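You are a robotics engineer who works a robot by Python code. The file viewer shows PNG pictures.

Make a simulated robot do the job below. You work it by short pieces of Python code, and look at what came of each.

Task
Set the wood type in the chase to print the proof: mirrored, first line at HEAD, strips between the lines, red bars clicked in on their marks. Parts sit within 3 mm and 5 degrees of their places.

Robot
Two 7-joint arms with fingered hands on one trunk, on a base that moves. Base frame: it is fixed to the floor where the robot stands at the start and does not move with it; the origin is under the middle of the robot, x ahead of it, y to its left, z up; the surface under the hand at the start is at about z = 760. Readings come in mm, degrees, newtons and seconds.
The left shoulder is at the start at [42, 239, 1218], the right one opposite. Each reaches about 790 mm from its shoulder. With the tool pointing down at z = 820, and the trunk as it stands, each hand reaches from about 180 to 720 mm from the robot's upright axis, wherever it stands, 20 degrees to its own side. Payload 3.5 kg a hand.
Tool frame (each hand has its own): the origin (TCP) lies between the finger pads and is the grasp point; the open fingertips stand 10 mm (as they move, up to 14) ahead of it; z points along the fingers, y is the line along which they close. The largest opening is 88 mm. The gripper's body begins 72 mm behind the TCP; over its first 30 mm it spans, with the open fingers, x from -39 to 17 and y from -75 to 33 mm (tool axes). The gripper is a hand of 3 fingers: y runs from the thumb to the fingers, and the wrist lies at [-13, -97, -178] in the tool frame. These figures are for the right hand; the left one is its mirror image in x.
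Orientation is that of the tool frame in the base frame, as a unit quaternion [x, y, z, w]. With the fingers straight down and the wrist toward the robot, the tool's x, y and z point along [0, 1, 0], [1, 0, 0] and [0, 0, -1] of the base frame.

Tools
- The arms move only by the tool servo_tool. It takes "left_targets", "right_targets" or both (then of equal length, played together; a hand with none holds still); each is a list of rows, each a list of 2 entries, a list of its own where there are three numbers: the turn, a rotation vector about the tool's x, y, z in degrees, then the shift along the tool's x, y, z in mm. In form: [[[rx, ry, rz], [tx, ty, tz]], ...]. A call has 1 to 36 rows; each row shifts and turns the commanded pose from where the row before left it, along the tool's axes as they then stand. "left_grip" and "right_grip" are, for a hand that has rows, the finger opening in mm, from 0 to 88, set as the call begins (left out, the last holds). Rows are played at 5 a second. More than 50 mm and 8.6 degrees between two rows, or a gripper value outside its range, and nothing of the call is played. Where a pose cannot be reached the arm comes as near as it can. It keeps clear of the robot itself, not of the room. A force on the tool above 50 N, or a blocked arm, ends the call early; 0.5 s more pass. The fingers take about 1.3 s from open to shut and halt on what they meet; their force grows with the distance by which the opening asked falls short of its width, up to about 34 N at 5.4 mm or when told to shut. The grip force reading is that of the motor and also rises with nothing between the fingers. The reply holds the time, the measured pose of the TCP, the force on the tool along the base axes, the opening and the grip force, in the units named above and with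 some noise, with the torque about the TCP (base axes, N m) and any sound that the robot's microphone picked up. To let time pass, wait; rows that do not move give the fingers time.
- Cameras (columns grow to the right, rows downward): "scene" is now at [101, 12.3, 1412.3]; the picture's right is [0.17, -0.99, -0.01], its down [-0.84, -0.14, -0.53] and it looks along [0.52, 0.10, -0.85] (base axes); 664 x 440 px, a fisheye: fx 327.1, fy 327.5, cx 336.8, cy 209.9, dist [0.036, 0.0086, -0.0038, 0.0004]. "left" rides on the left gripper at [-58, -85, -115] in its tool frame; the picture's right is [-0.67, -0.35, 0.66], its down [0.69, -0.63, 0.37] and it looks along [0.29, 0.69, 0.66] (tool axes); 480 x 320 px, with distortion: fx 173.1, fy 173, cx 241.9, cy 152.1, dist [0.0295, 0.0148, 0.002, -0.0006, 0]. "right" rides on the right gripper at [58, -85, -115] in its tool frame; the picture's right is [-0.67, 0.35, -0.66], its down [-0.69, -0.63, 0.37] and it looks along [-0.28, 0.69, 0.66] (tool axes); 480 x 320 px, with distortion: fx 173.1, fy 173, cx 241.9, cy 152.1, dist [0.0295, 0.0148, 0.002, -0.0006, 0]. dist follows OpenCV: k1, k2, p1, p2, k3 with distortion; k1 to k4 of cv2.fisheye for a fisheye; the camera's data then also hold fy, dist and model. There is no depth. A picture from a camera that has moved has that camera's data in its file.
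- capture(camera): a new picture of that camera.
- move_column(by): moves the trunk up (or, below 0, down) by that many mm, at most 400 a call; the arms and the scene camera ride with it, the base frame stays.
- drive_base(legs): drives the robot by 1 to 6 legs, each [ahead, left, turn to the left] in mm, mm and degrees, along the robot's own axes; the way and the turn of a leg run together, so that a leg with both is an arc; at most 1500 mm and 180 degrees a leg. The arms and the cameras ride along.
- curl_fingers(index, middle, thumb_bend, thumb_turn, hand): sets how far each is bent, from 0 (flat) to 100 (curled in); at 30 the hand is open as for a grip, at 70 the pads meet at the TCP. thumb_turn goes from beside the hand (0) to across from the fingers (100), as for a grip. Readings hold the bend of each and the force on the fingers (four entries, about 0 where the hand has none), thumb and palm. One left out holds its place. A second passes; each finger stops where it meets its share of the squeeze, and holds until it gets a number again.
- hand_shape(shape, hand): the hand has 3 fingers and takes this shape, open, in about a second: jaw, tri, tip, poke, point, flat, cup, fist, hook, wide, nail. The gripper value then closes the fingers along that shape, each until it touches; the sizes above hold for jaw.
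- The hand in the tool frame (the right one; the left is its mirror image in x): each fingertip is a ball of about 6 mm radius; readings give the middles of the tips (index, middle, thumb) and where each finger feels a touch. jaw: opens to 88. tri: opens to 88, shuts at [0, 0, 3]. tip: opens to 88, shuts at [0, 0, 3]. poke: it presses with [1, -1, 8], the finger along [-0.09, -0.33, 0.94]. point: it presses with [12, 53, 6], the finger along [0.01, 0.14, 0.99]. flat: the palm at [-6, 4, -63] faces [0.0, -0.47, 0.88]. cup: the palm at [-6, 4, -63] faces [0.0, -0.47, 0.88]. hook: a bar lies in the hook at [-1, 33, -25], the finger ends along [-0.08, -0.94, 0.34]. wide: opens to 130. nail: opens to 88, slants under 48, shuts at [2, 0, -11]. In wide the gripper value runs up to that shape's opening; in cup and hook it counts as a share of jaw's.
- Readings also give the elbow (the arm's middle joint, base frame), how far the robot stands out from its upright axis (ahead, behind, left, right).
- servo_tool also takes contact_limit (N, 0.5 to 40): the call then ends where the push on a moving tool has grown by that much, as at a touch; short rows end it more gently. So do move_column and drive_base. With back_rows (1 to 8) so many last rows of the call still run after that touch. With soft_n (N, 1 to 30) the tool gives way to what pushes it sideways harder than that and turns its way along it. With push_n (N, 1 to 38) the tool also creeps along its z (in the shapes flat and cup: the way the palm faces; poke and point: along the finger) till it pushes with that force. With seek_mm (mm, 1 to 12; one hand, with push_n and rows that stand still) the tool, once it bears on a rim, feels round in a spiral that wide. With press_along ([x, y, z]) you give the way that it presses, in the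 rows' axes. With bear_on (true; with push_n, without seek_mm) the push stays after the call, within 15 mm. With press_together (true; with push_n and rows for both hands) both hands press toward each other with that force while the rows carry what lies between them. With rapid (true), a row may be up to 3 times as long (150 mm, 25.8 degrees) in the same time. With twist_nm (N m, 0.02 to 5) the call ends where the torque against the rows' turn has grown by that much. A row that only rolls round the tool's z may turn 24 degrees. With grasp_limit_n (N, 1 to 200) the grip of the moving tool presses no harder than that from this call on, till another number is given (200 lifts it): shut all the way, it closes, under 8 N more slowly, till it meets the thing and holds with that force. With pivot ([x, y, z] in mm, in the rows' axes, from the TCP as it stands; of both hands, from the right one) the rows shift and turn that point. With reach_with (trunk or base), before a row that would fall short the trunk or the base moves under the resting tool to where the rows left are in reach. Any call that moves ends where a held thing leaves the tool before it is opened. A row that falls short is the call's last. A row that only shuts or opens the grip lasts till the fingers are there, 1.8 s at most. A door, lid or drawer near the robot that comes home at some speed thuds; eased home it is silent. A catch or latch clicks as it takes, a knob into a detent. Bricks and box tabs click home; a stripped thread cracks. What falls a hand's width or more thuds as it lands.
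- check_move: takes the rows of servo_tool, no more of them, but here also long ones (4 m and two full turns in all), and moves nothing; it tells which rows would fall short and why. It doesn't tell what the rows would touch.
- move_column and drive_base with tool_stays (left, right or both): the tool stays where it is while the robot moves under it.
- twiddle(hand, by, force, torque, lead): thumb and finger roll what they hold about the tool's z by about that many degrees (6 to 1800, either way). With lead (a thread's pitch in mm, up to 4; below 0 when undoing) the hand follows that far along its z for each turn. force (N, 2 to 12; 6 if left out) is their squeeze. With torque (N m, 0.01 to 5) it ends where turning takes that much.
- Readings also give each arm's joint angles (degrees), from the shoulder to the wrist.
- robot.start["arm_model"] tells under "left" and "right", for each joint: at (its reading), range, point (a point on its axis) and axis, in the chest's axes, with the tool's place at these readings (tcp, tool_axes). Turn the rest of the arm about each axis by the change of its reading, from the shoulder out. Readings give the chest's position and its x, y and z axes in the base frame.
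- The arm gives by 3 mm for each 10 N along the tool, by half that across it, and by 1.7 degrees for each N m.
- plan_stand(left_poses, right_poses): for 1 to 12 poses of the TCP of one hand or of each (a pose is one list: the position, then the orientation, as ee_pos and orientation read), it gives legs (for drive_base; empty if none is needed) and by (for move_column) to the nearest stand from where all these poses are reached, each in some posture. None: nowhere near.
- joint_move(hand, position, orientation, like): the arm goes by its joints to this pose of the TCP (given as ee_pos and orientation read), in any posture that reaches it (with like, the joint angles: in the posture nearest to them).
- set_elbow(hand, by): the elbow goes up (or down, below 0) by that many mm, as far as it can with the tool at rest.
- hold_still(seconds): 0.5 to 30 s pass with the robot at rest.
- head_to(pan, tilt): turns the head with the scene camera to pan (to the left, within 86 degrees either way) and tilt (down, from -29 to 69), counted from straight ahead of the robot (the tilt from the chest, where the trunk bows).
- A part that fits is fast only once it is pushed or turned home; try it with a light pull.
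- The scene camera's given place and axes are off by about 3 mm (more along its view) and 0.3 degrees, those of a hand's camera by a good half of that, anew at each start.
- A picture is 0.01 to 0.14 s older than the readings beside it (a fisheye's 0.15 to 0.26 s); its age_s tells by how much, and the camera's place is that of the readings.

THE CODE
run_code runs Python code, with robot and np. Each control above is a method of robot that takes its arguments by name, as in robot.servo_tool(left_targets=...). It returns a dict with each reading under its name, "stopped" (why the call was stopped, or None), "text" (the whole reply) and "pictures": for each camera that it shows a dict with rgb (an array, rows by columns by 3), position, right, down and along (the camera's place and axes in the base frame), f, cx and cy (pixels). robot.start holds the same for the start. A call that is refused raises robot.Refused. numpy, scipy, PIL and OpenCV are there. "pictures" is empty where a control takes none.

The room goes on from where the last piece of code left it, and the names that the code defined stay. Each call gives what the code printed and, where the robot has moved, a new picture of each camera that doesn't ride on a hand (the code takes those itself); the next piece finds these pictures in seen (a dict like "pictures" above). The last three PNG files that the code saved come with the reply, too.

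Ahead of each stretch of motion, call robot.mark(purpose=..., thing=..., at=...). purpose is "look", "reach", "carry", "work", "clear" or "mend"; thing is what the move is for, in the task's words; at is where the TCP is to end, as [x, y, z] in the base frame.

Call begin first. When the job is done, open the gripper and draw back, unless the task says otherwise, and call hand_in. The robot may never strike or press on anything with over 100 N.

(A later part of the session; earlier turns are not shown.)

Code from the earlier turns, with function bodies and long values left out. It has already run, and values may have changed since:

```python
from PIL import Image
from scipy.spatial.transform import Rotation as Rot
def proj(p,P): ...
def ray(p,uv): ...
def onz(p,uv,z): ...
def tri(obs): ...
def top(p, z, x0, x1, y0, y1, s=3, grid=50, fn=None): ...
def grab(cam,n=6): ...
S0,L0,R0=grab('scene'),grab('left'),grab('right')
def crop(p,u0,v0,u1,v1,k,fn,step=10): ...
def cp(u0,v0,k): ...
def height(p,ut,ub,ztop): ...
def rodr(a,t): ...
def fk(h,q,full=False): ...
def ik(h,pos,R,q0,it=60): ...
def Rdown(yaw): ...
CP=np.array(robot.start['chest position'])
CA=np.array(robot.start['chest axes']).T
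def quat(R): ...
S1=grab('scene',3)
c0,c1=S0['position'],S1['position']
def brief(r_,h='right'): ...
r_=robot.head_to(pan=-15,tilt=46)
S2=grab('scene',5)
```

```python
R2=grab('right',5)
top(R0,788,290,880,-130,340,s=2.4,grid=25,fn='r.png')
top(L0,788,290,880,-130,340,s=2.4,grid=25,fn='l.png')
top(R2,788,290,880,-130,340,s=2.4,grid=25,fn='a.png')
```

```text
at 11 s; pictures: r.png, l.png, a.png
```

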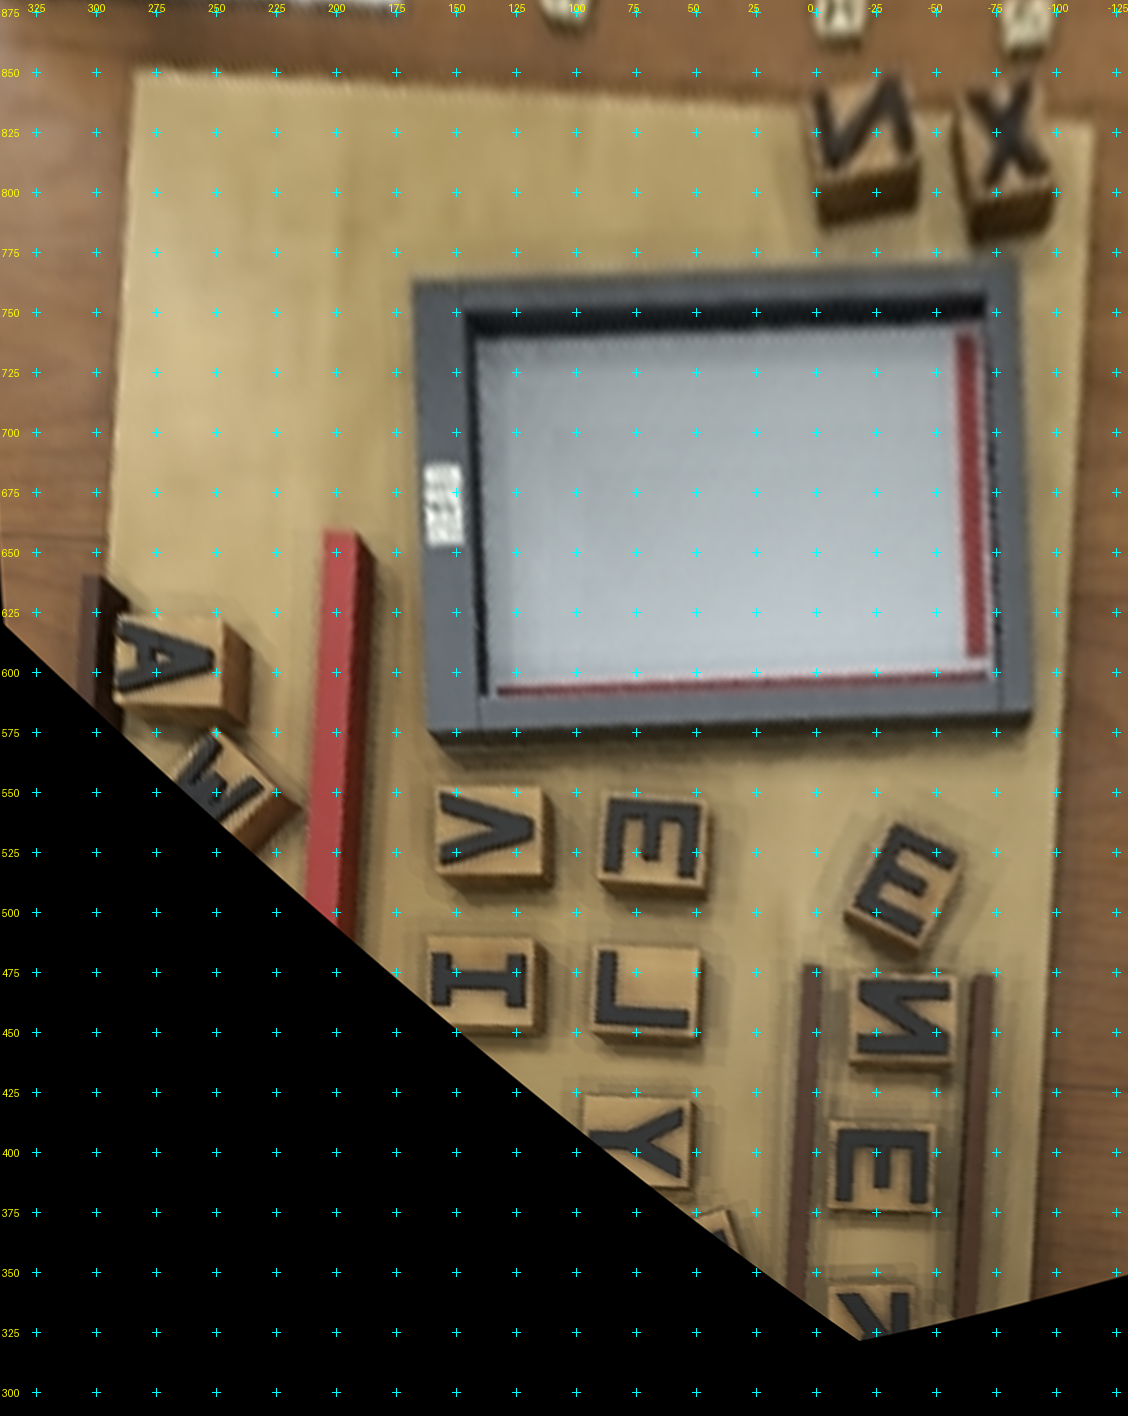

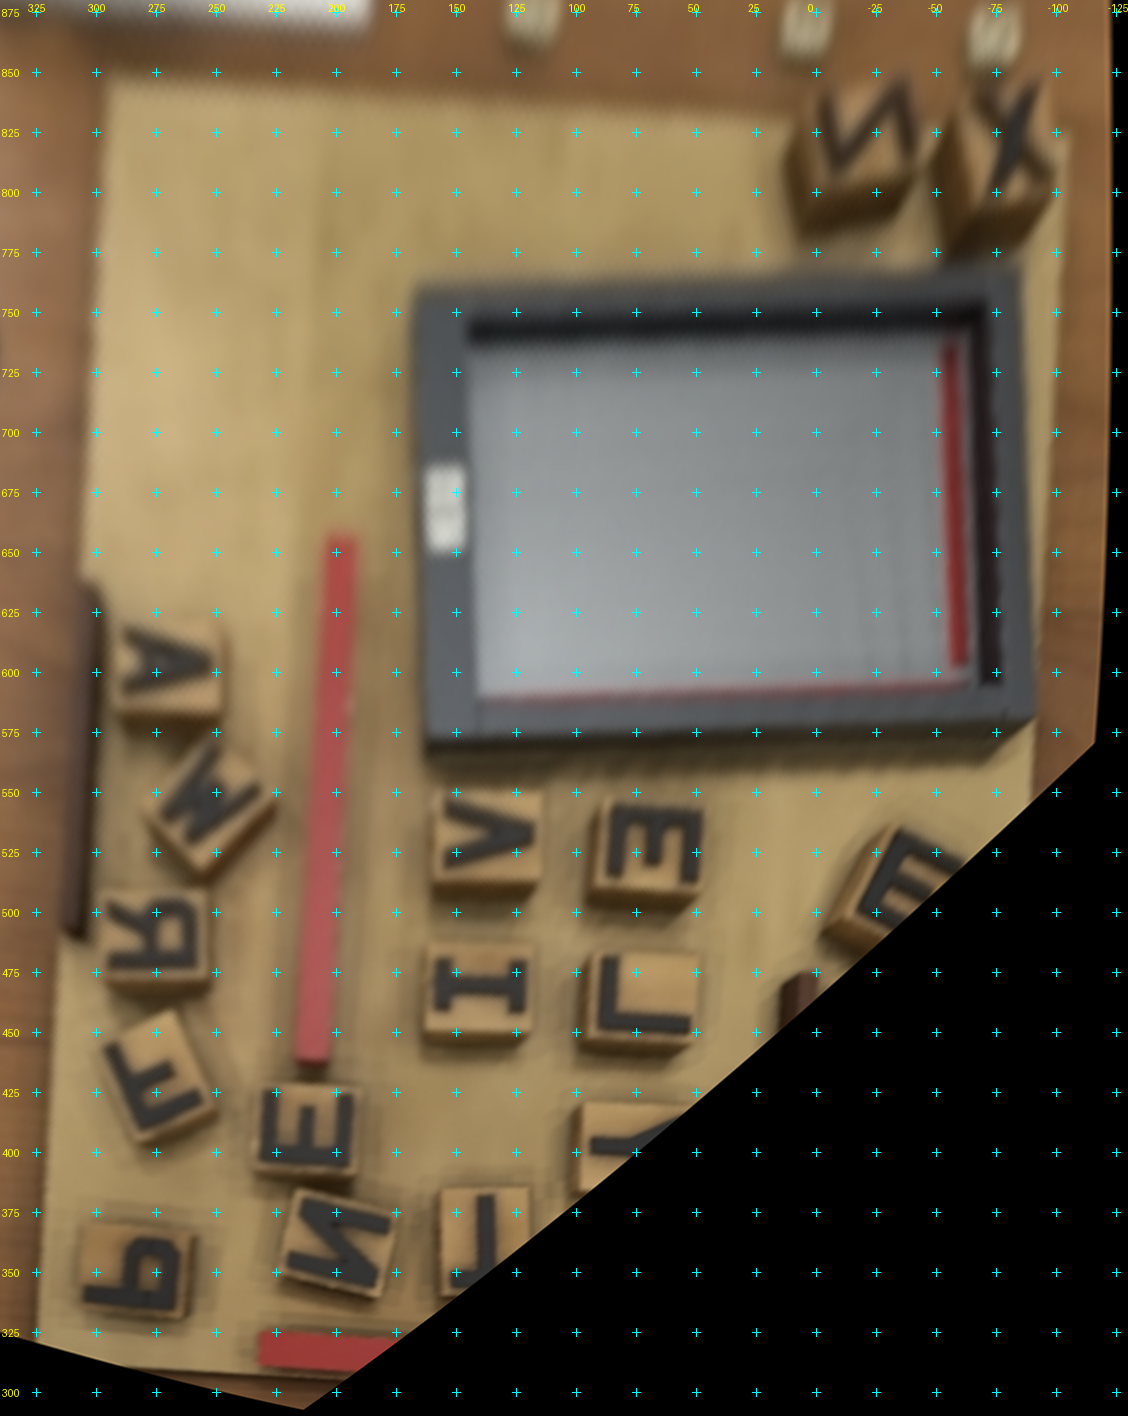

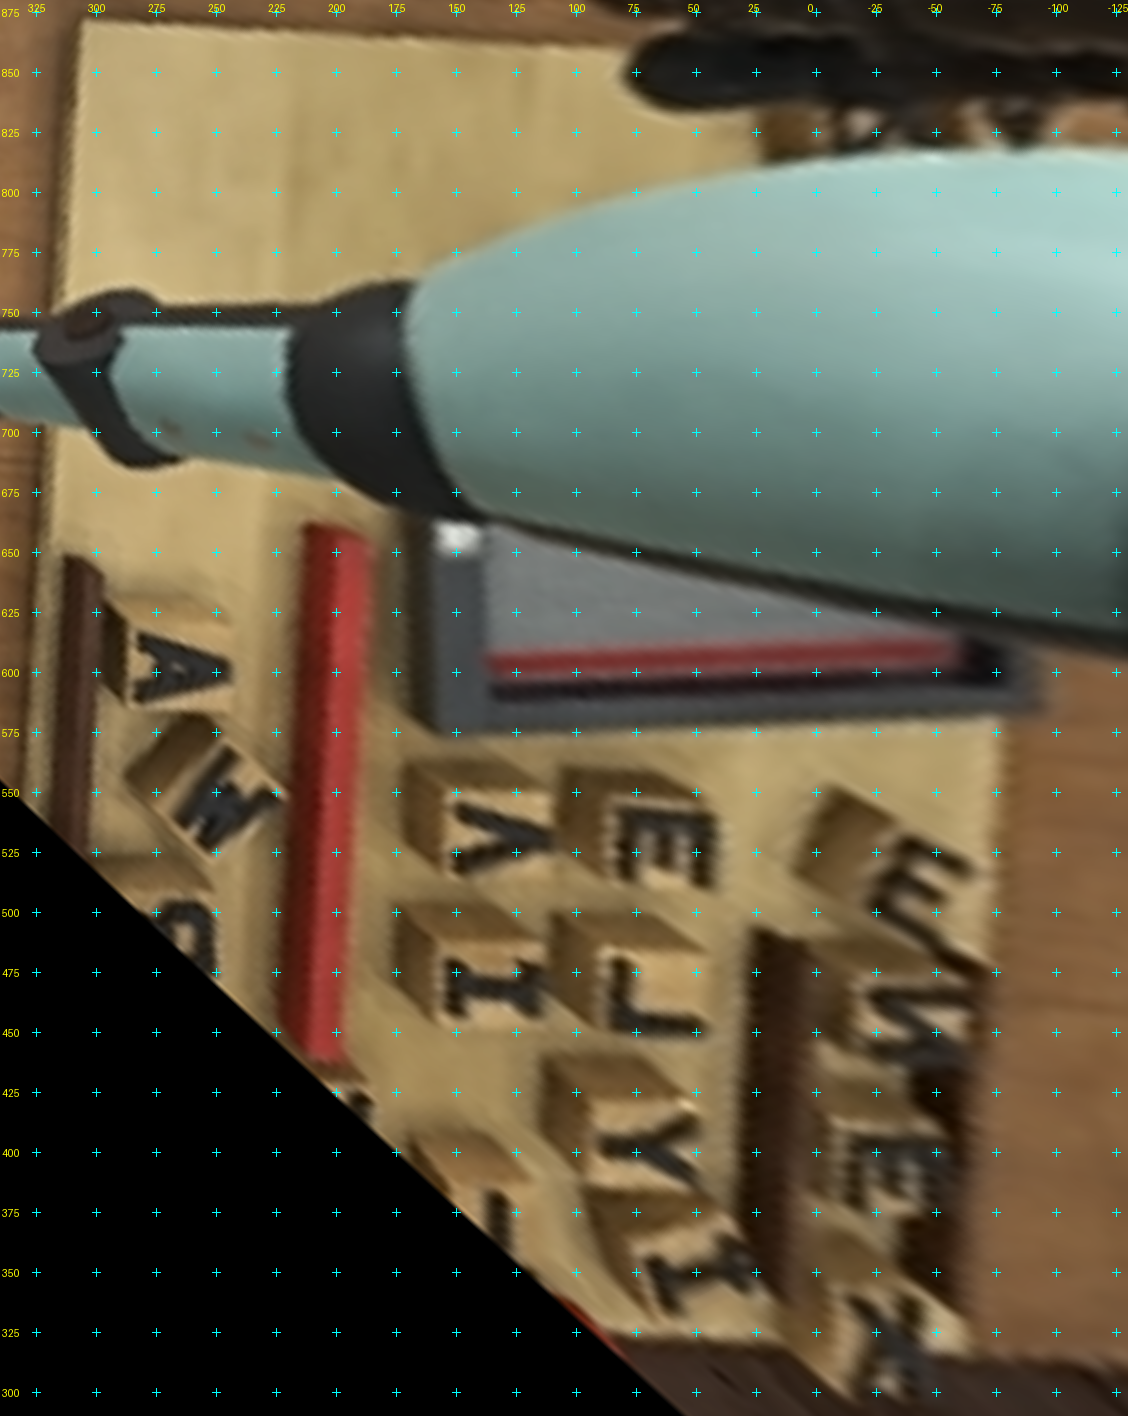

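```python
top(S0,760,-50,450,-350,350,s=1.8,grid=50,fn='l.png')
top(S2,760,350,1050,350,1050,s=1.8,grid=50,fn='a.png')
c_=robot.check_move(right_targets=[[[0,0,0],[0,0,200]]])
print({k:v for k,v in c_.items() if k!='pictures'})
c_=robot.check_move(right_targets=[[[0,0,0],[0,500,200]]])
print({k:v for k,v in c_.items() if k!='pictures'})
print([m for m in dir(robot) if not m.startswith('_')])
```

```text
{'stopped': None, 'text': 'every row is in reach\nright fingertips at the last pose, as now bent (base frame): [[847.0, 386.0, 851.0], [835.0, 379.0, 850.0], [796.0, 471.0, 852.0]]', 'every row is in reach': '', 'right fingertips at the last pose, as now bent (base frame)': [[847.0, 386.0, 851.0], [835.0, 379.0, 850.0], [796.0, 471.0, 852.0]]}
{'stopped': None, 'text': 'right hand would fall short: row 1 (row 1: the arm is stretched; short by 271.0 mm and 0.0 degrees; no clear posture reaches the last pose from here; it does with the base 300.0 mm ahead and 0.0 to the left and the trunk moved by -150.0; with reach_with the robot looks for a place from which the rows are in reach)\nright fingertips at the last pose, as now bent (base frame): [[1082.0, -55.0, 850.0], [1071.0, -62.0, 849.0], [1031.0, 30.0, 851.0]]', 'right hand would fall short': 'row 1 (row 1: the arm is stretched; short by 271.0 mm and 0.0 degrees; no clear posture reaches the last pose from here; it does with the base 300.0 mm ahead and 0.0 to the left and the trunk moved by -150.0; with reach_with the robot looks for a place from which the rows are in reach)', 'right fingertips at the last pose, as now bent (base frame)': [[1082.0, -55.0, 850.0], [1071.0, -62.0, 849.0], [1031.0, 30.0, 851.0]]}
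['Refused', 'start']
at 11 s; pictures: scene, l.png, a.png
```

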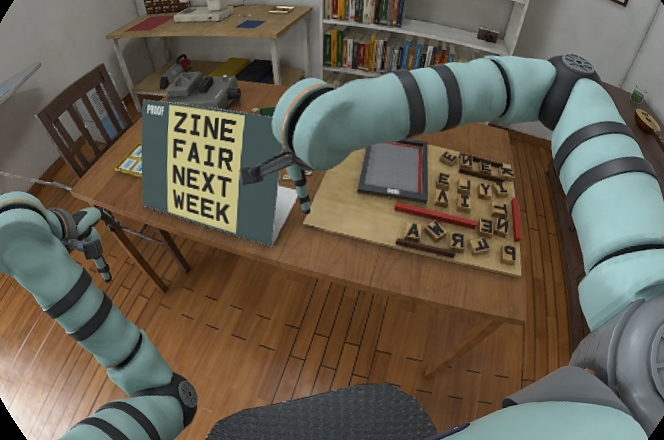

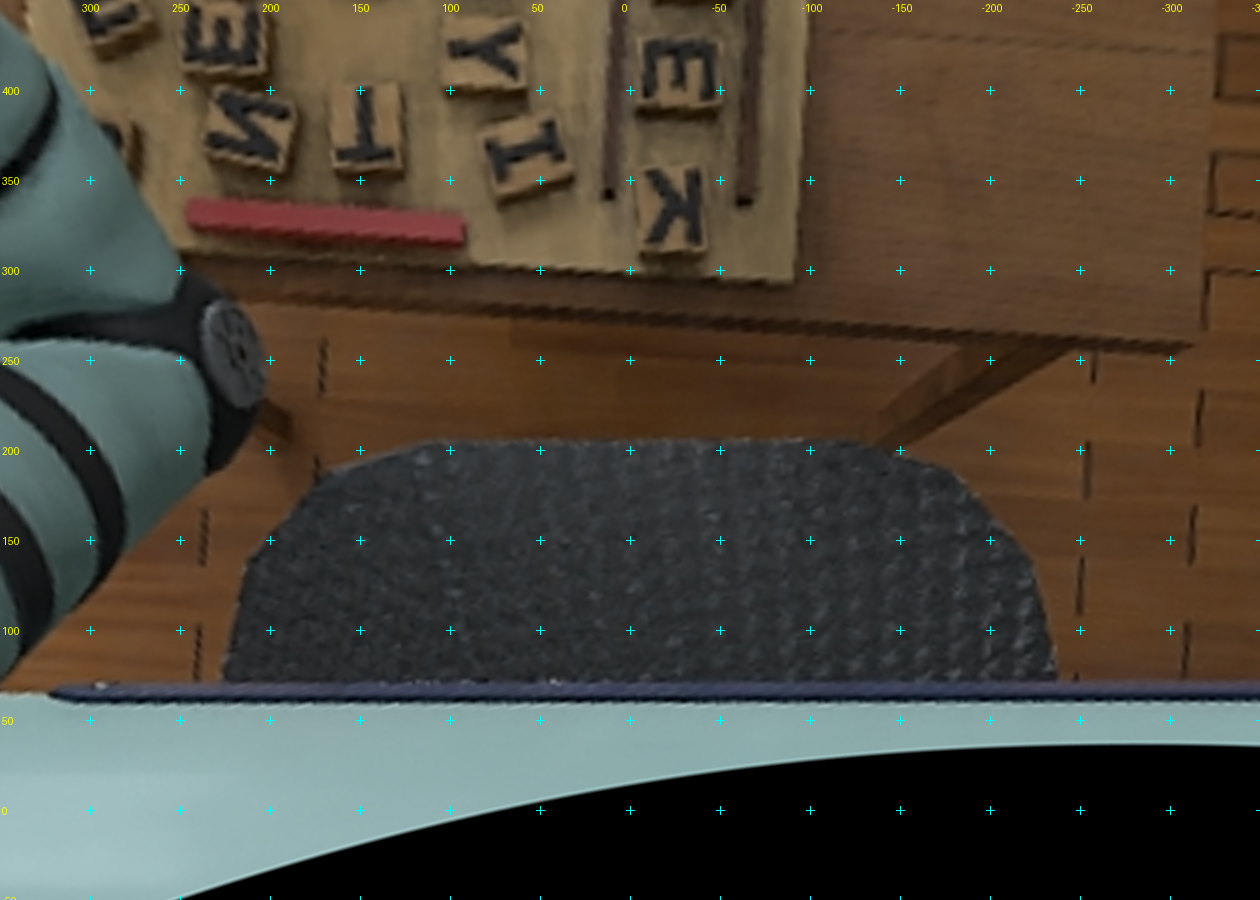

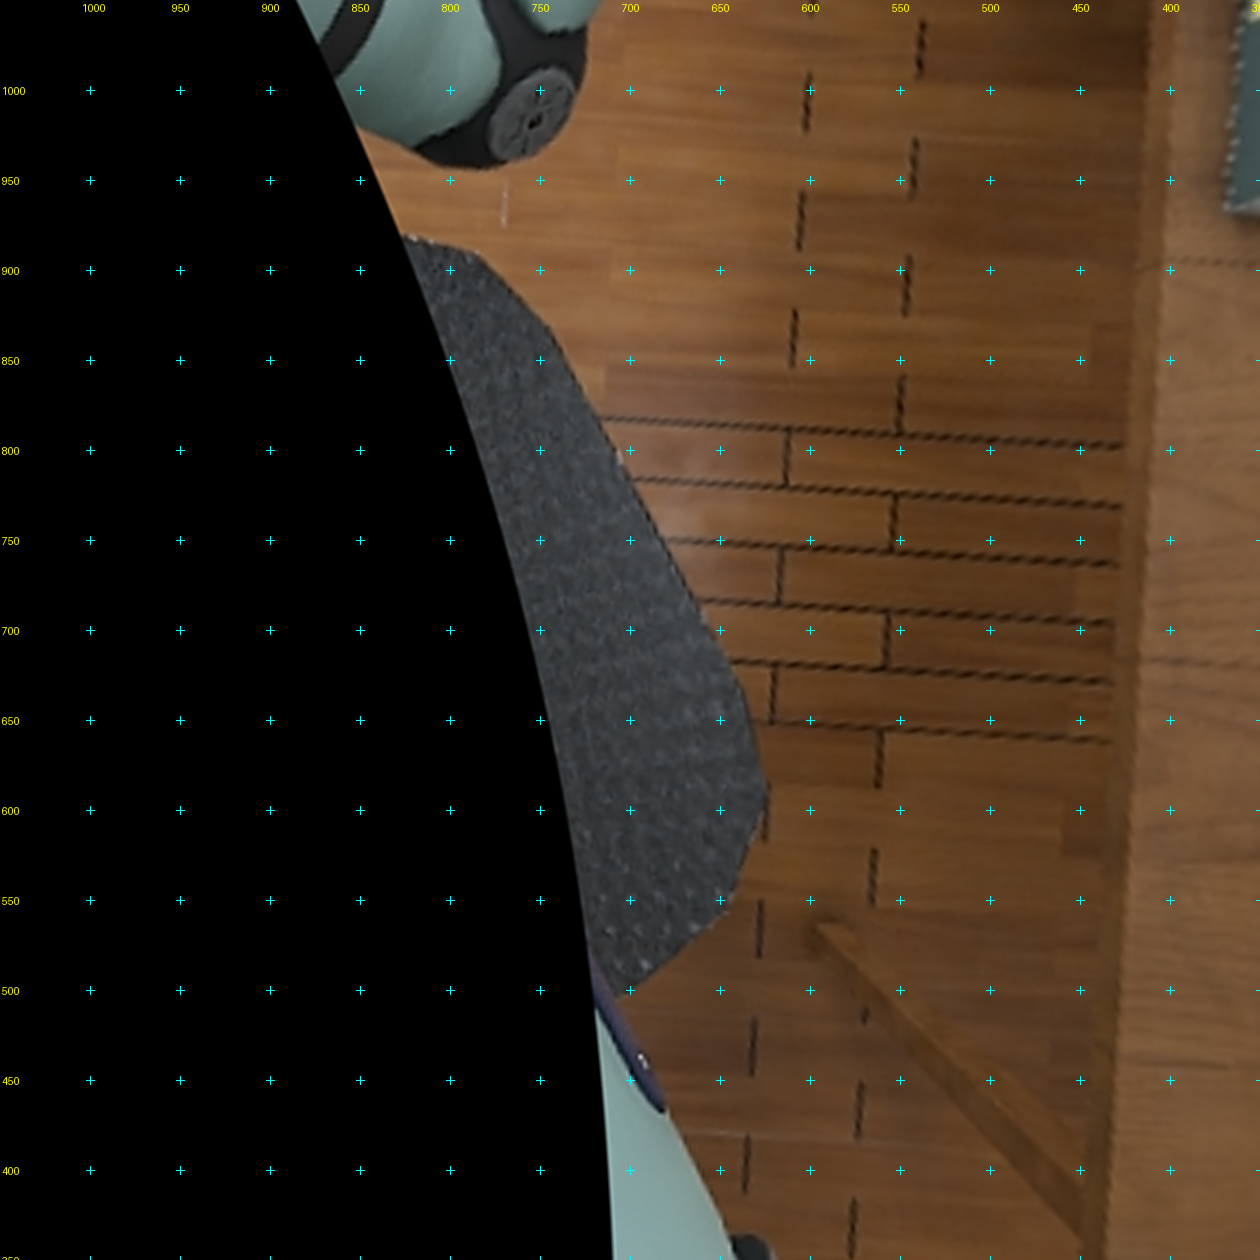

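```python
def Rz(a): return Rot.from_euler('z',a,degrees=True).as_matrix()
def chest(X,Y,H,dz=0): return np.array([X,Y,0])+Rz(H)@(CP+[0,0,dz]),Rz(H)@CA
QR0=np.array(robot.start['right_joint angles'])
def yawrange(ch,xy,H,z=783):
    cp_,ca=ch;res=[]
    P=ca.T@(np.array([xy[0],xy[1],z])-cp_)
    sh=cp_+ca@np.array([50,-239,0]);y0=np.degrees(np.arctan2(xy[1]-sh[1],xy[0]-sh[0]));y0=round(y0/10)*10
    q0,e=ik('right',P,ca.T@Rdown(y0),QR0,it=100)
    if e>1: return None
    for dr in (-1,1):
        q=q0.copy();last=y0
        for yaw in y0+np.arange(10,270,10)*dr:
            q,e=ik('right',P,ca.T@Rdown(yaw),q,it=25)
            if e>1: break
            last=yaw
        res.append(int(last))
    return res
pts={'Z':(824,-19),'X':(824,-79),'A':(604,269),'W':(546,253),'R':(492,274),'E4':(410,212),'N2':(456,-36),'K':(327,-26),'S3':(402,-65),'sbar':(318,160),'c1':(735,-35),'c4':(625,-35),'foot':(680,-68),'side':(598,35)}
for st in [(700,685,-60,0),(700,685,-60,-100),(740,685,-45,-100),(780,670,-75,-100)]:
    ch=chest(*st);print(st,{k:yawrange(ch,v,st[2]) for k,v in pts.items()})
```

```text
(700, 685, -60, 0) {'Z': [-80, -60], 'X': None, 'A': [-190, 190], 'W': [-210, 180], 'R': [-220, -10], 'E4': [-280, -50], 'N2': [-160, -40], 'K': [-170, -70], 'S3': [-140, -70], 'sbar': [-260, 140], 'c1': [-110, -40], 'c4': [-140, -30], 'foot': [-110, -60], 'side': [-190, 10]}
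(700, 685, -60, -100) {'Z': [-120, -20], 'X': None, 'A': [-170, 190], 'W': [-180, 180], 'R': None, 'E4': [-150, -50], 'N2': [-190, -20], 'K': [-190, -40], 'S3': [-170, -50], 'sbar': [-170, -80], 'c1': [-140, -10], 'c4': [-170, -10], 'foot': [-140, -30], 'side': [-170, 40]}
(740, 685, -45, -100) {'Z': [-170, 20], 'X': [-140, -20], 'A': None, 'W': None, 'R': None, 'E4': None, 'N2': [-210, -20], 'K': [-200, -50], 'S3': [-190, -50], 'sbar': [-280, 130], 'c1': [-190, 20], 'c4': [-200, 20], 'foot': [-180, 0], 'side': [-150, 170]}
(780, 670, -75, -100) {'Z': [-110, -30], 'X': None, 'A': [-120, 180], 'W': [-140, 170], 'R': [-150, 160], 'E4': [-170, 150], 'N2': [-170, -50], 'K': [-160, -80], 'S3': [-140, -80], 'sbar': [-200, 140], 'c1': [-130, -30], 'c4': [-150, -30], 'foot': [-120, -50], 'side': [-190, 10]}
at 11 s; pictures: none, as the robot has not moved
```

```python
def tolocal(p,X,Y,H):
    q=dict(p);R=Rz(-H)
    q['position']=R@(p['position']-[X,Y,0])
    for k in ['right','down','along']: q[k]=R@p[k]
    return q
a0=tolocal(S0,-1,-.3,.1);a1=tolocal(S1,-1,-.3,.1);a2=tolocal(S2,659.7,862.2,-61.9)
print(a0['position'],a1['position'],a2['position'])
ims=[np.array(top(a,760,50,280,-280,280,s=2,grid=50)) for a in (a0,a1,a2)]
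Image.fromarray(np.clip(np.vstack(ims)*1.6,0,255).astype(np.uint8)).save('a.png')
```

```text
[ 102.02183578   12.42195732 1412.3       ] [  76.21280684   64.56708197 1422.4       ] [ 104.99622966  -20.12689142 1422.6       ]
at 11 s; pictures: a.png
```

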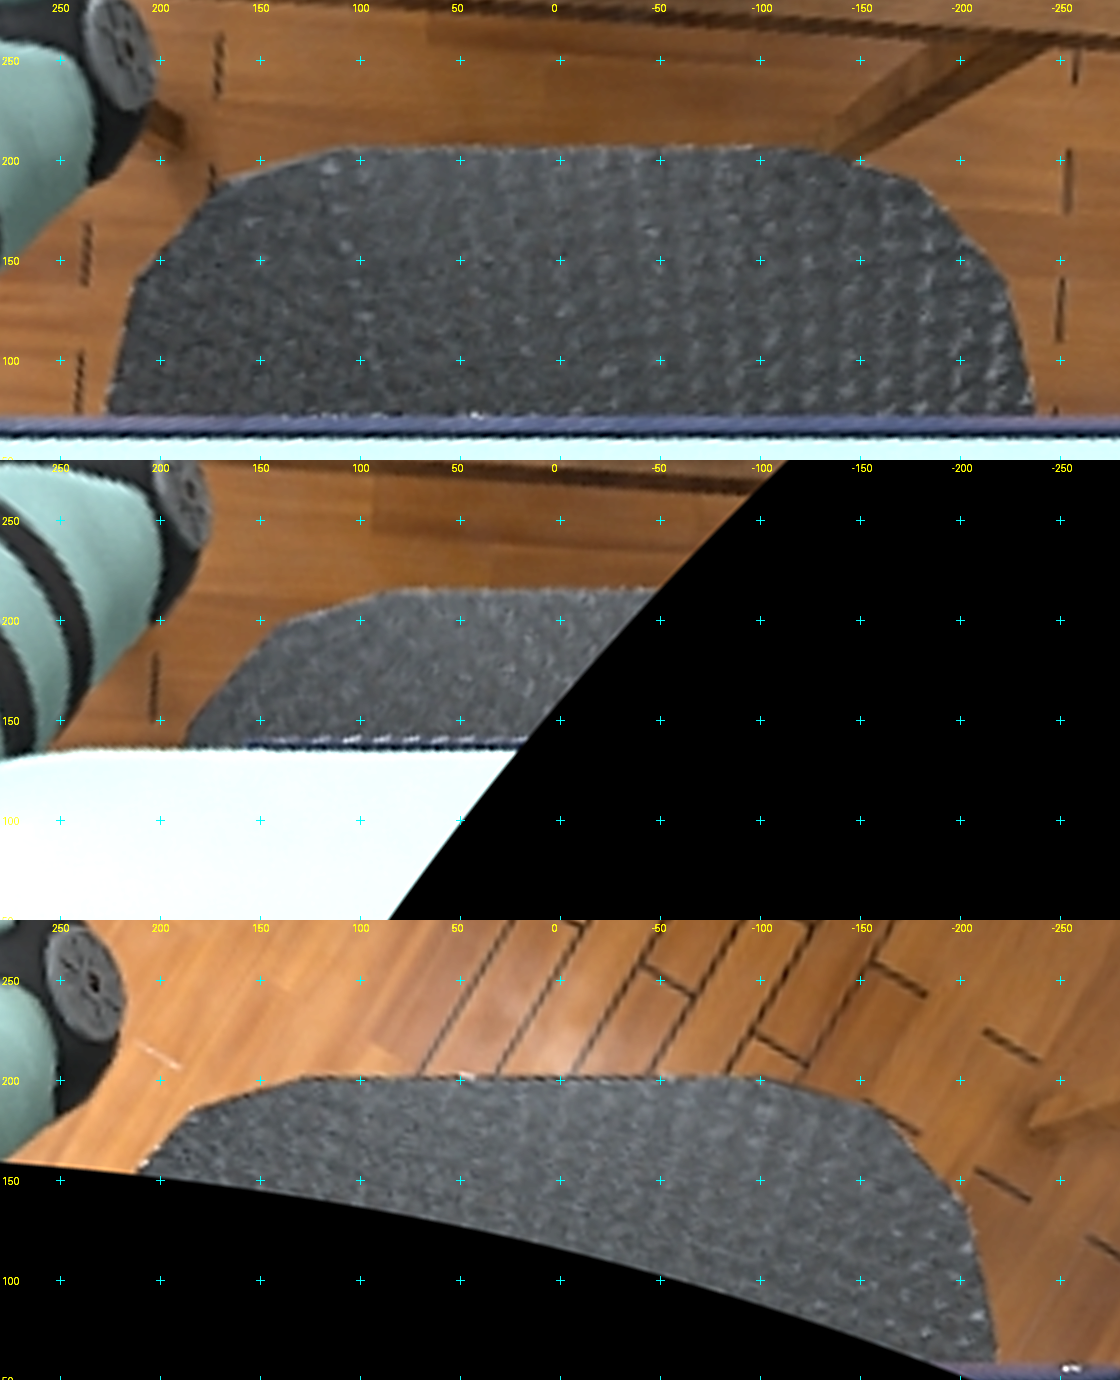

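```python
robot.mark(purpose='reach',thing='wood type Z',at=[820,426,931])
r_=robot.move_column(by=-120)
print(r_['text'])
```

```text
time: 13.1
left_ee_pos: [1093.8, 601.7, 848.3]
left_orientation: [0.968, 0.243, -0.015, -0.058]
left_ft_force: [-0.4, -0.4, -0.4]
left_torque: [0.01, 0.03, -0.04]
left_finger_gap: 88.0
left_grasp_force: 0.0
left_shape: jaw
left_bend: [30.0, 30.0, 30.0, 97.0]
left_finger forces: [0.0, 0.0, 0.0, 0.0, 0.0, 0.0]
left_fingertips: [[-5.2, 48.1, 2.7], [9.3, 49.7, 2.5], [-0.1, -49.9, 0.8]]
left_joint angles: [35.4, -13.1, 26.1, 134.2, 61.5, -164.6, 49.5]
left_elbow: [899.8, 761.9, 820.5]
right_ee_pos: [819.4, 425.9, 932.1]
right_orientation: [0.97, 0.243, 0.001, -0.001]
right_ft_force: [-0.7, 0.2, -1.1]
right_torque: [0.01, 0.01, 0.0]
right_finger_gap: 87.6
right_grasp_force: 0.1
right_shape: jaw
right_bend: [30.0, 30.0, 30.0, 97.0]
right_finger forces: [0.0, 0.1, 0.0, 0.0, 0.1, 0.0]
right_fingertips: [[5.4, 48.8, 1.3], [-9.4, 49.8, 2.8], [-0.5, -50.6, 1.6]]
right_joint angles: [106.0, 53.7, -83.7, 128.4, 90.9, -101.3, 133.6]
right_elbow: [511.6, 373.6, 1167.6]
trunk travel left (down, up): [-173.0, 281.0]
robot x, y, heading: [659.6, 862.2, -61.9]
stands out: [526.0, 243.0, 330.0, 425.0]
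chest position: [675.8, 832.3, 1092.9]
chest axes: [[0.4606, -0.8623, -0.2105], [0.8821, 0.4711, 0.0003], [0.0989, -0.1858, 0.9776]]
head pan, tilt: [-15.1, 46.1]
at 13 s; pictures: scene
```

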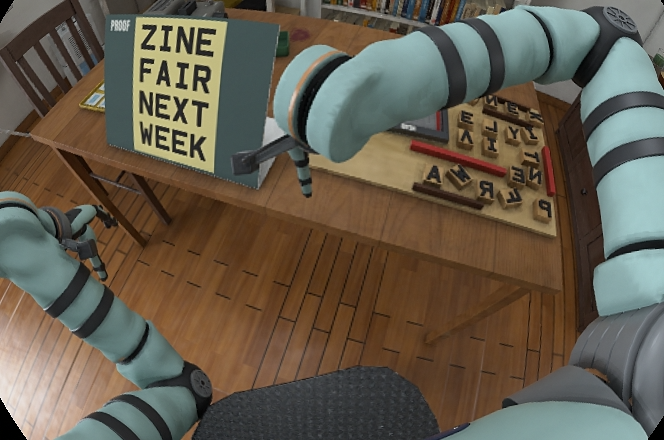

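```python
def chest(X,Y,H,dz=-120):
    t=4.2+8.0*(-dz/120)
    return np.array([X,Y,0])+Rz(H)@np.array([-5.8+40*(-dz/120),-1,1217+dz*1.035]),Rz(H)@Rot.from_euler('y',t,degrees=True).as_matrix()
def follow(ch,q,p0,y0,p1,y1,n=None):
    cp_,ca=ch
    n=n or int(max(np.linalg.norm(np.subtract(p1,p0))/40,abs(y1-y0)/10))+1
    worst=0
    for t in np.linspace(0,1,n+1)[1:]:
        P=np.array(p0)*(1-t)+np.array(p1)*t
        q,e=ik('right',ca.T@(P-cp_),ca.T@Rdown(y0*(1-t)+y1*t),q,it=20);worst=max(worst,e)
    return q,worst,e
need={'Z':(824,-19,-80),'Xw':(824,-79,-82),'Xh':(824,-79,8),'A':(604,269,90),'W':(546,253,132),'Wn':(546,253,-228),'R':(492,274,88),'F':(432,273,25),'E4':(410,212,87),'N1':(363,199,-103),'N1b':(363,199,77),'T':(362,138,0),'I1':(471,140,-91),'I2':(355,55,-75),'E1':(530,68,-92),'E2':(511,-36,-27),'N2w':(456,-36,0),'N2w2':(456,-36,-180),'E3w':(394,-27,-180),'E3w2':(394,-27,0),'K':(327,-26,-90),'S1':(555,305,87),'S3':(425,-65,-93),'sbar':(318,160,-3),'sbar2':(318,160,-183),'lbar':(548,204,87),'lbar2':(548,204,-93),'c41':(735,-35,-88),'c3w':(650,15,2),'c3w2':(650,15,-178),'c31w':(715,15,2),'foot':(680,-68,-88),'side':(598,35,2),'side2':(598,35,-178)}
QR1=np.array(r_['right_joint angles'])
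for st in [(735,675,-48,-120),(700,675,-55,-120),(700,675,-48,-170)]:
    ch=chest(*st);cp_,ca=ch
    p_,R_=fk('right',QR1);p0=cp_+ca@p_
    qh,w,e=follow(ch,QR1,p0,st[2],(650,100,830),-60)
    out=[]
    for k,(x,y,yaw) in need.items():
        q,w,e=follow(ch,qh,(650,100,830),-60,(x,y,783),yaw)
        el=cp_+ca@fk('right',q,True)[2][3]
        out.append(f"{k}:{'ok' if w<1 else 'X%d/%d'%(w,e)}(j4 {q[3]:.0f},el {el[2]:.0f})")
    print(st,np.round(qh),' '.join(out))
```

```text
(735, 675, -48, -120) [-12.  52.  28. 131.  74. -92.  53.] Z:ok(j4 95,el 891) Xw:ok(j4 79,el 910) Xh:ok(j4 32,el 985) A:ok(j4 126,el 988) W:ok(j4 129,el 1013) Wn:X80/80(j4 142,el 922) R:ok(j4 122,el 1011) F:ok(j4 112,el 1000) E4:ok(j4 101,el 1016) N1:ok(j4 127,el 933) N1b:ok(j4 89,el 1017) T:ok(j4 77,el 979) I1:ok(j4 130,el 911) I2:ok(j4 93,el 930) E1:ok(j4 122,el 896) E2:ok(j4 70,el 944) N2w:ok(j4 35,el 988) N2w2:ok(j4 76,el 892) E3w:ok(j4 75,el 902) E3w2:X7/7(j4 5,el 1035) K:ok(j4 74,el 934) S1:ok(j4 132,el 999) S3:ok(j4 81,el 923) sbar:ok(j4 72,el 985) sbar2:ok(j4 113,el 859) lbar:ok(j4 110,el 1000) lbar2:X18/18(j4 141,el 1120) c41:ok(j4 98,el 892) c3w:ok(j4 83,el 936) c3w2:X47/0(j4 89,el 851) c31w:ok(j4 84,el 928) foot:ok(j4 92,el 902) side:ok(j4 85,el 942) side2:X60/60(j4 101,el 831)
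(700, 675, -55, -120) [ 73. 103. -88. 130.  52. -49.  92.] Z:ok(j4 84,el 1070) Xw:ok(j4 65,el 1062) Xh:X14/14(j4 19,el 1032) A:ok(j4 124,el 1131) W:ok(j4 128,el 1131) Wn:X80/46(j4 120,el 888) R:ok(j4 125,el 1171) F:ok(j4 119,el 1239) E4:ok(j4 104,el 1170) N1:ok(j4 134,el 1229) N1b:X5/0(j4 94,el 1169) T:X22/22(j4 92,el 1142) I1:ok(j4 135,el 1198) I2:ok(j4 100,el 1182) E1:ok(j4 123,el 1162) E2:ok(j4 73,el 1089) N2w:ok(j4 43,el 1035) N2w2:ok(j4 73,el 1103) E3w:ok(j4 75,el 1114) E3w2:ok(j4 29,el 1026) K:ok(j4 82,el 1162) S1:ok(j4 133,el 1153) S3:ok(j4 85,el 1143) sbar:ok(j4 84,el 1188) sbar2:X12/12(j4 114,el 1165) lbar:ok(j4 111,el 1142) lbar2:X27/27(j4 142,el 1168) c41:ok(j4 91,el 1086) c3w:ok(j4 81,el 1101) c3w2:X34/34(j4 69,el 1147) c31w:ok(j4 80,el 1087) foot:ok(j4 86,el 1094) side:ok(j4 86,el 1105) side2:X35/35(j4 81,el 1171)
(700, 675, -48, -170) [-20.  75.  33. 135.  79. -82.  70.] Z:ok(j4 99,el 937) Xw:ok(j4 84,el 937) Xh:ok(j4 46,el 952) A:ok(j4 132,el 991) W:ok(j4 135,el 1014) Wn:X80/80(j4 142,el 1005) R:ok(j4 130,el 999) F:ok(j4 122,el 982) E4:ok(j4 110,el 1013) N1:X1/0(j4 136,el 1007) N1b:ok(j4 98,el 1032) T:ok(j4 89,el 962) I1:ok(j4 139,el 936) I2:ok(j4 103,el 929) E1:ok(j4 129,el 947) E2:ok(j4 80,el 944) N2w:ok(j4 55,el 962) N2w2:ok(j4 86,el 1079) E3w:ok(j4 83,el 1041) E3w2:ok(j4 42,el 970) K:ok(j4 86,el 934) S1:ok(j4 139,el 990) S3:ok(j4 90,el 945) sbar:ok(j4 85,el 966) sbar2:X8/8(j4 119,el 1047) lbar:ok(j4 117,el 996) lbar2:X58/58(j4 140,el 1060) c41:ok(j4 104,el 959) c3w:ok(j4 90,el 950) c3w2:X46/46(j4 84,el 1133) c31w:ok(j4 91,el 947) foot:ok(j4 98,el 968) side:ok(j4 94,el 950) side2:X66/66(j4 99,el 1143)
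at 13 s; pictures: none, as the robot has not moved
```

```python
S3=grab('scene',3)
a3=tolocal(S3,659.6,862.2,-61.9);print(a3['position'])
top(a3,760,0,500,-450,350,s=1.6,grid=50,fn='a.png')
print(r_['right_ee_pos'],r_['right_orientation'])
```

```text
[ 173.93143956  -20.31881721 1280.2       ]
[819.4, 425.9, 932.1] [0.97, 0.243, 0.001, -0.001]
at 13 s; pictures: a.png
```

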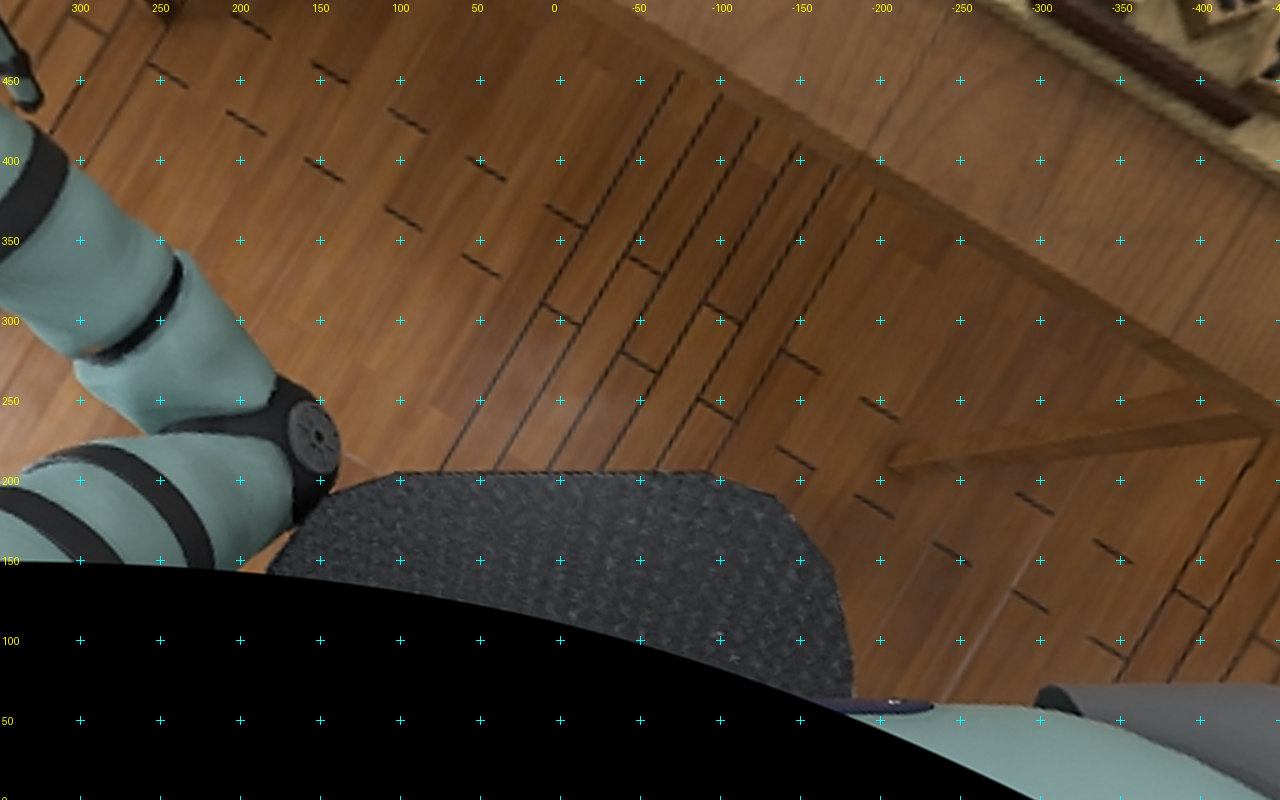

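```python
from scipy.spatial.transform import Slerp
ST={'r':r_}
def upd(r):
    ST['r']=r; return r
def pose():
    r=ST['r']; return np.array(r['right_ee_pos'],float),Rot.from_quat(r['right_orientation']).as_matrix()
def yaw_of(R,near=None):
    y=np.degrees(np.arctan2(R[1,1],R[0,1]))
    if near is not None: y+=360*np.round((near-y)/360)
    return y
def Rt(yaw,tilt=0): return Rdown(yaw)@Rot.from_euler('x',tilt,degrees=True).as_matrix()
def rows_from(poses,p0=None,R0_=None):
    if p0 is None: p0,R0_=pose()
    rows=[]
    for P,R in poses:
        rows.append([np.degrees(Rot.from_matrix(R0_.T@R).as_rotvec()).tolist(),(R0_.T@(np.array(P)-p0)).tolist()])
        p0,R0_=np.array(P,float),R
    return rows
YAW={'y':-62.}
def path(wps,vmax=45,wmax=8.0,blend=25,v0=14,vend=8,acc=14):
    """wps: list of (x,y,z,yaw[,tilt]); rounded corners, eased speed; starts at the measured pose"""
    p0,R0_=pose(); y0=yaw_of(R0_,YAW['y'])
    E=Rot.from_matrix(Rdown(y0).T@R0_).as_rotvec(); t0=np.degrees(E[0]); e0=E[1]
    W=np.array([list(p0)+[y0,t0]]+[list(w)+[0]*(5-len(w)) for w in wps],float)
    k=vmax/wmax
    def dist(D): return np.maximum(np.linalg.norm(D[...,:3],axis=-1),k*np.linalg.norm(D[...,3:],axis=-1))
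    pts=[W[0]]
    for i in range(1,len(W)-1):
        a,b,c=W[i-1],W[i],W[i+1]
        la,lc=dist(b-a),dist(c-b)
        A=b+(a-b)*min(.5,blend/max(la,1e-6));C=b+(c-b)*min(.5,blend/max(lc,1e-6))
        for t in np.linspace(0,1,12): pts.append((1-t)**2*A+2*t*(1-t)*b+t*t*C)
    pts.append(W[-1]);pts=np.array(pts)
    s=np.r_[0,np.cumsum(dist(np.diff(pts,axis=0)))];Ltot=s[-1]
    n=1
    while True:
        st=np.minimum(np.minimum(v0+acc*np.arange(n),vend+acc*np.arange(n)[::-1]),vmax)
        if st.sum()>=Ltot: break
        n+=1
    ss=np.cumsum(st)*Ltot/st.sum()
    Q=np.stack([np.interp(ss,s,pts[:,j]) for j in range(5)],1)
    return [(q[:3],Rt(q[3],q[4])) for q in Q],Q
def check(rows):
    out=robot.check_move(right_targets=rows)['text'].split('\n')[0]
    return out
def go(wps,grip=None,show=True,chk=True,pk={},**kw):
    ps,Q=path(wps,**pk);rows=rows_from(ps)
    assert len(rows)<=36,len(rows)
    if chk:
        c=check(rows)
        if not c.startswith('every row'): raise RuntimeError(c)
    if grip is not None: kw['right_grip']=grip
    r=upd(robot.servo_tool(right_targets=rows,**kw));YAW['y']=yaw_of(pose()[1],Q[-1,3])
    if show: rep(len(rows))
    return r
def rep(n=''):
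    r=ST['r'];p_,R_=pose()
    extra=[l for l in r['text'].split('\n') if l.split(':')[0] not in KNOWN]
    print(f"n{n} t{r['time']} pos{p_.tolist()} yaw{yaw_of(R_,YAW['y']):.1f} tilt{np.round(np.degrees(Rot.from_matrix(Rdown(yaw_of(R_)).T@R_).as_rotvec())[:2],1).tolist()} F{r['right_ft_force']} gap{r['right_finger_gap']} gf{r['right_grasp_force']} ff{r['right_finger forces']} q{np.round(r['right_joint angles']).astype(int).tolist()} el{r['right_elbow']} stop:{r['stopped']}",extra if extra else '')
KNOWN=set(l.split(':')[0] for l in r_['text'].split('\n'))
ps,Q=path([(537,287,900,-90)]);print(len(ps));print(robot.check_move(right_targets=rows_from(ps))['text'])
print([np.round(ps[-1][0]+ps[-1][1]@t,1) for t in np.array(r_['right_fingertips'])])
```

```text
10
every row is in reach
right fingertips at the last pose, as now bent (base frame): [[542.0, 239.0, 899.0], [528.0, 238.0, 898.0], [537.0, 338.0, 900.0]]
[array([542.4, 238.2, 898.7]), array([527.6, 237.2, 897.2]), array([536.5, 337.6, 898.4])]
at 13 s; pictures: scene
```

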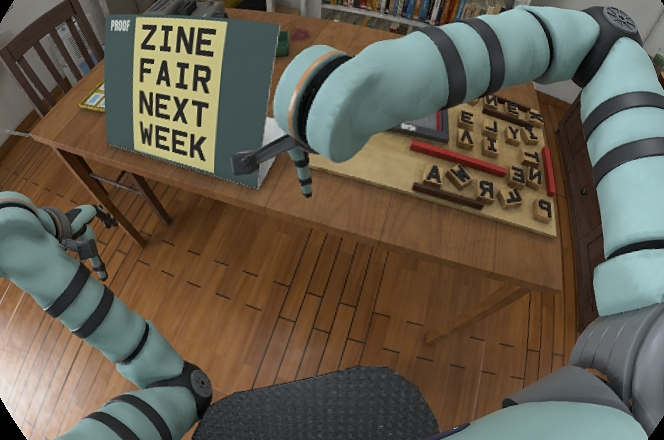

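```python
robot.mark(purpose='reach',thing='wood type Z',at=[760,90,900])
go([(537,287,900,-90)],grip=58)
VIEWS=[R0,R2]
V=grab('right',4);VIEWS.append(V)
Image.fromarray(V['rgb']).resize((1440,960),Image.LANCZOS).save('r.png')
r_=upd(robot.drive_base(legs=[[191,-50,14.9]]));YAW['y']=-75;rep();print(r_['robot x, y, heading'],r_['chest position'],r_['left_ee_pos'],r_['left_elbow'])
V=grab('right',4);VIEWS.append(V)
Image.fromarray(V['rgb']).resize((1440,960),Image.LANCZOS).save('l.png')
```

```text
n10 t16.2 pos[538.6, 288.6, 900.7] yaw-90.0 tilt[0.1, -0.1] F[0.0, 0.5, 0.2] gap57.5 gf0.0 ff[0.0, 0.0, 0.0, 0.1, 0.1, 0.1] q[85, 105, -84, 134, 76, -78, 113] el[272.1, 481.1, 1176.9] stop:None ["right joints allow a turn about the tool's z of: [40.0, -40.0]"]
n t18.4 pos[755.5, 93.6, 902.6] yaw-75.4 tilt[0.0, -0.1] F[0.4, -0.1, -0.4] gap57.5 gf0.1 ff[0.1, 0.1, 0.1, 0.1, 0.0, 0.1] q[85, 105, -84, 134, 76, -78, 113] el[448.1, 215.6, 1177.6] stop:None 
[727.0, 682.0, -47.3] [750.8, 655.0, 1091.8] [1216.3, 534.7, 849.0] [989.2, 641.8, 822.9]
at 18 s; pictures: scene, r.png, l.png
```

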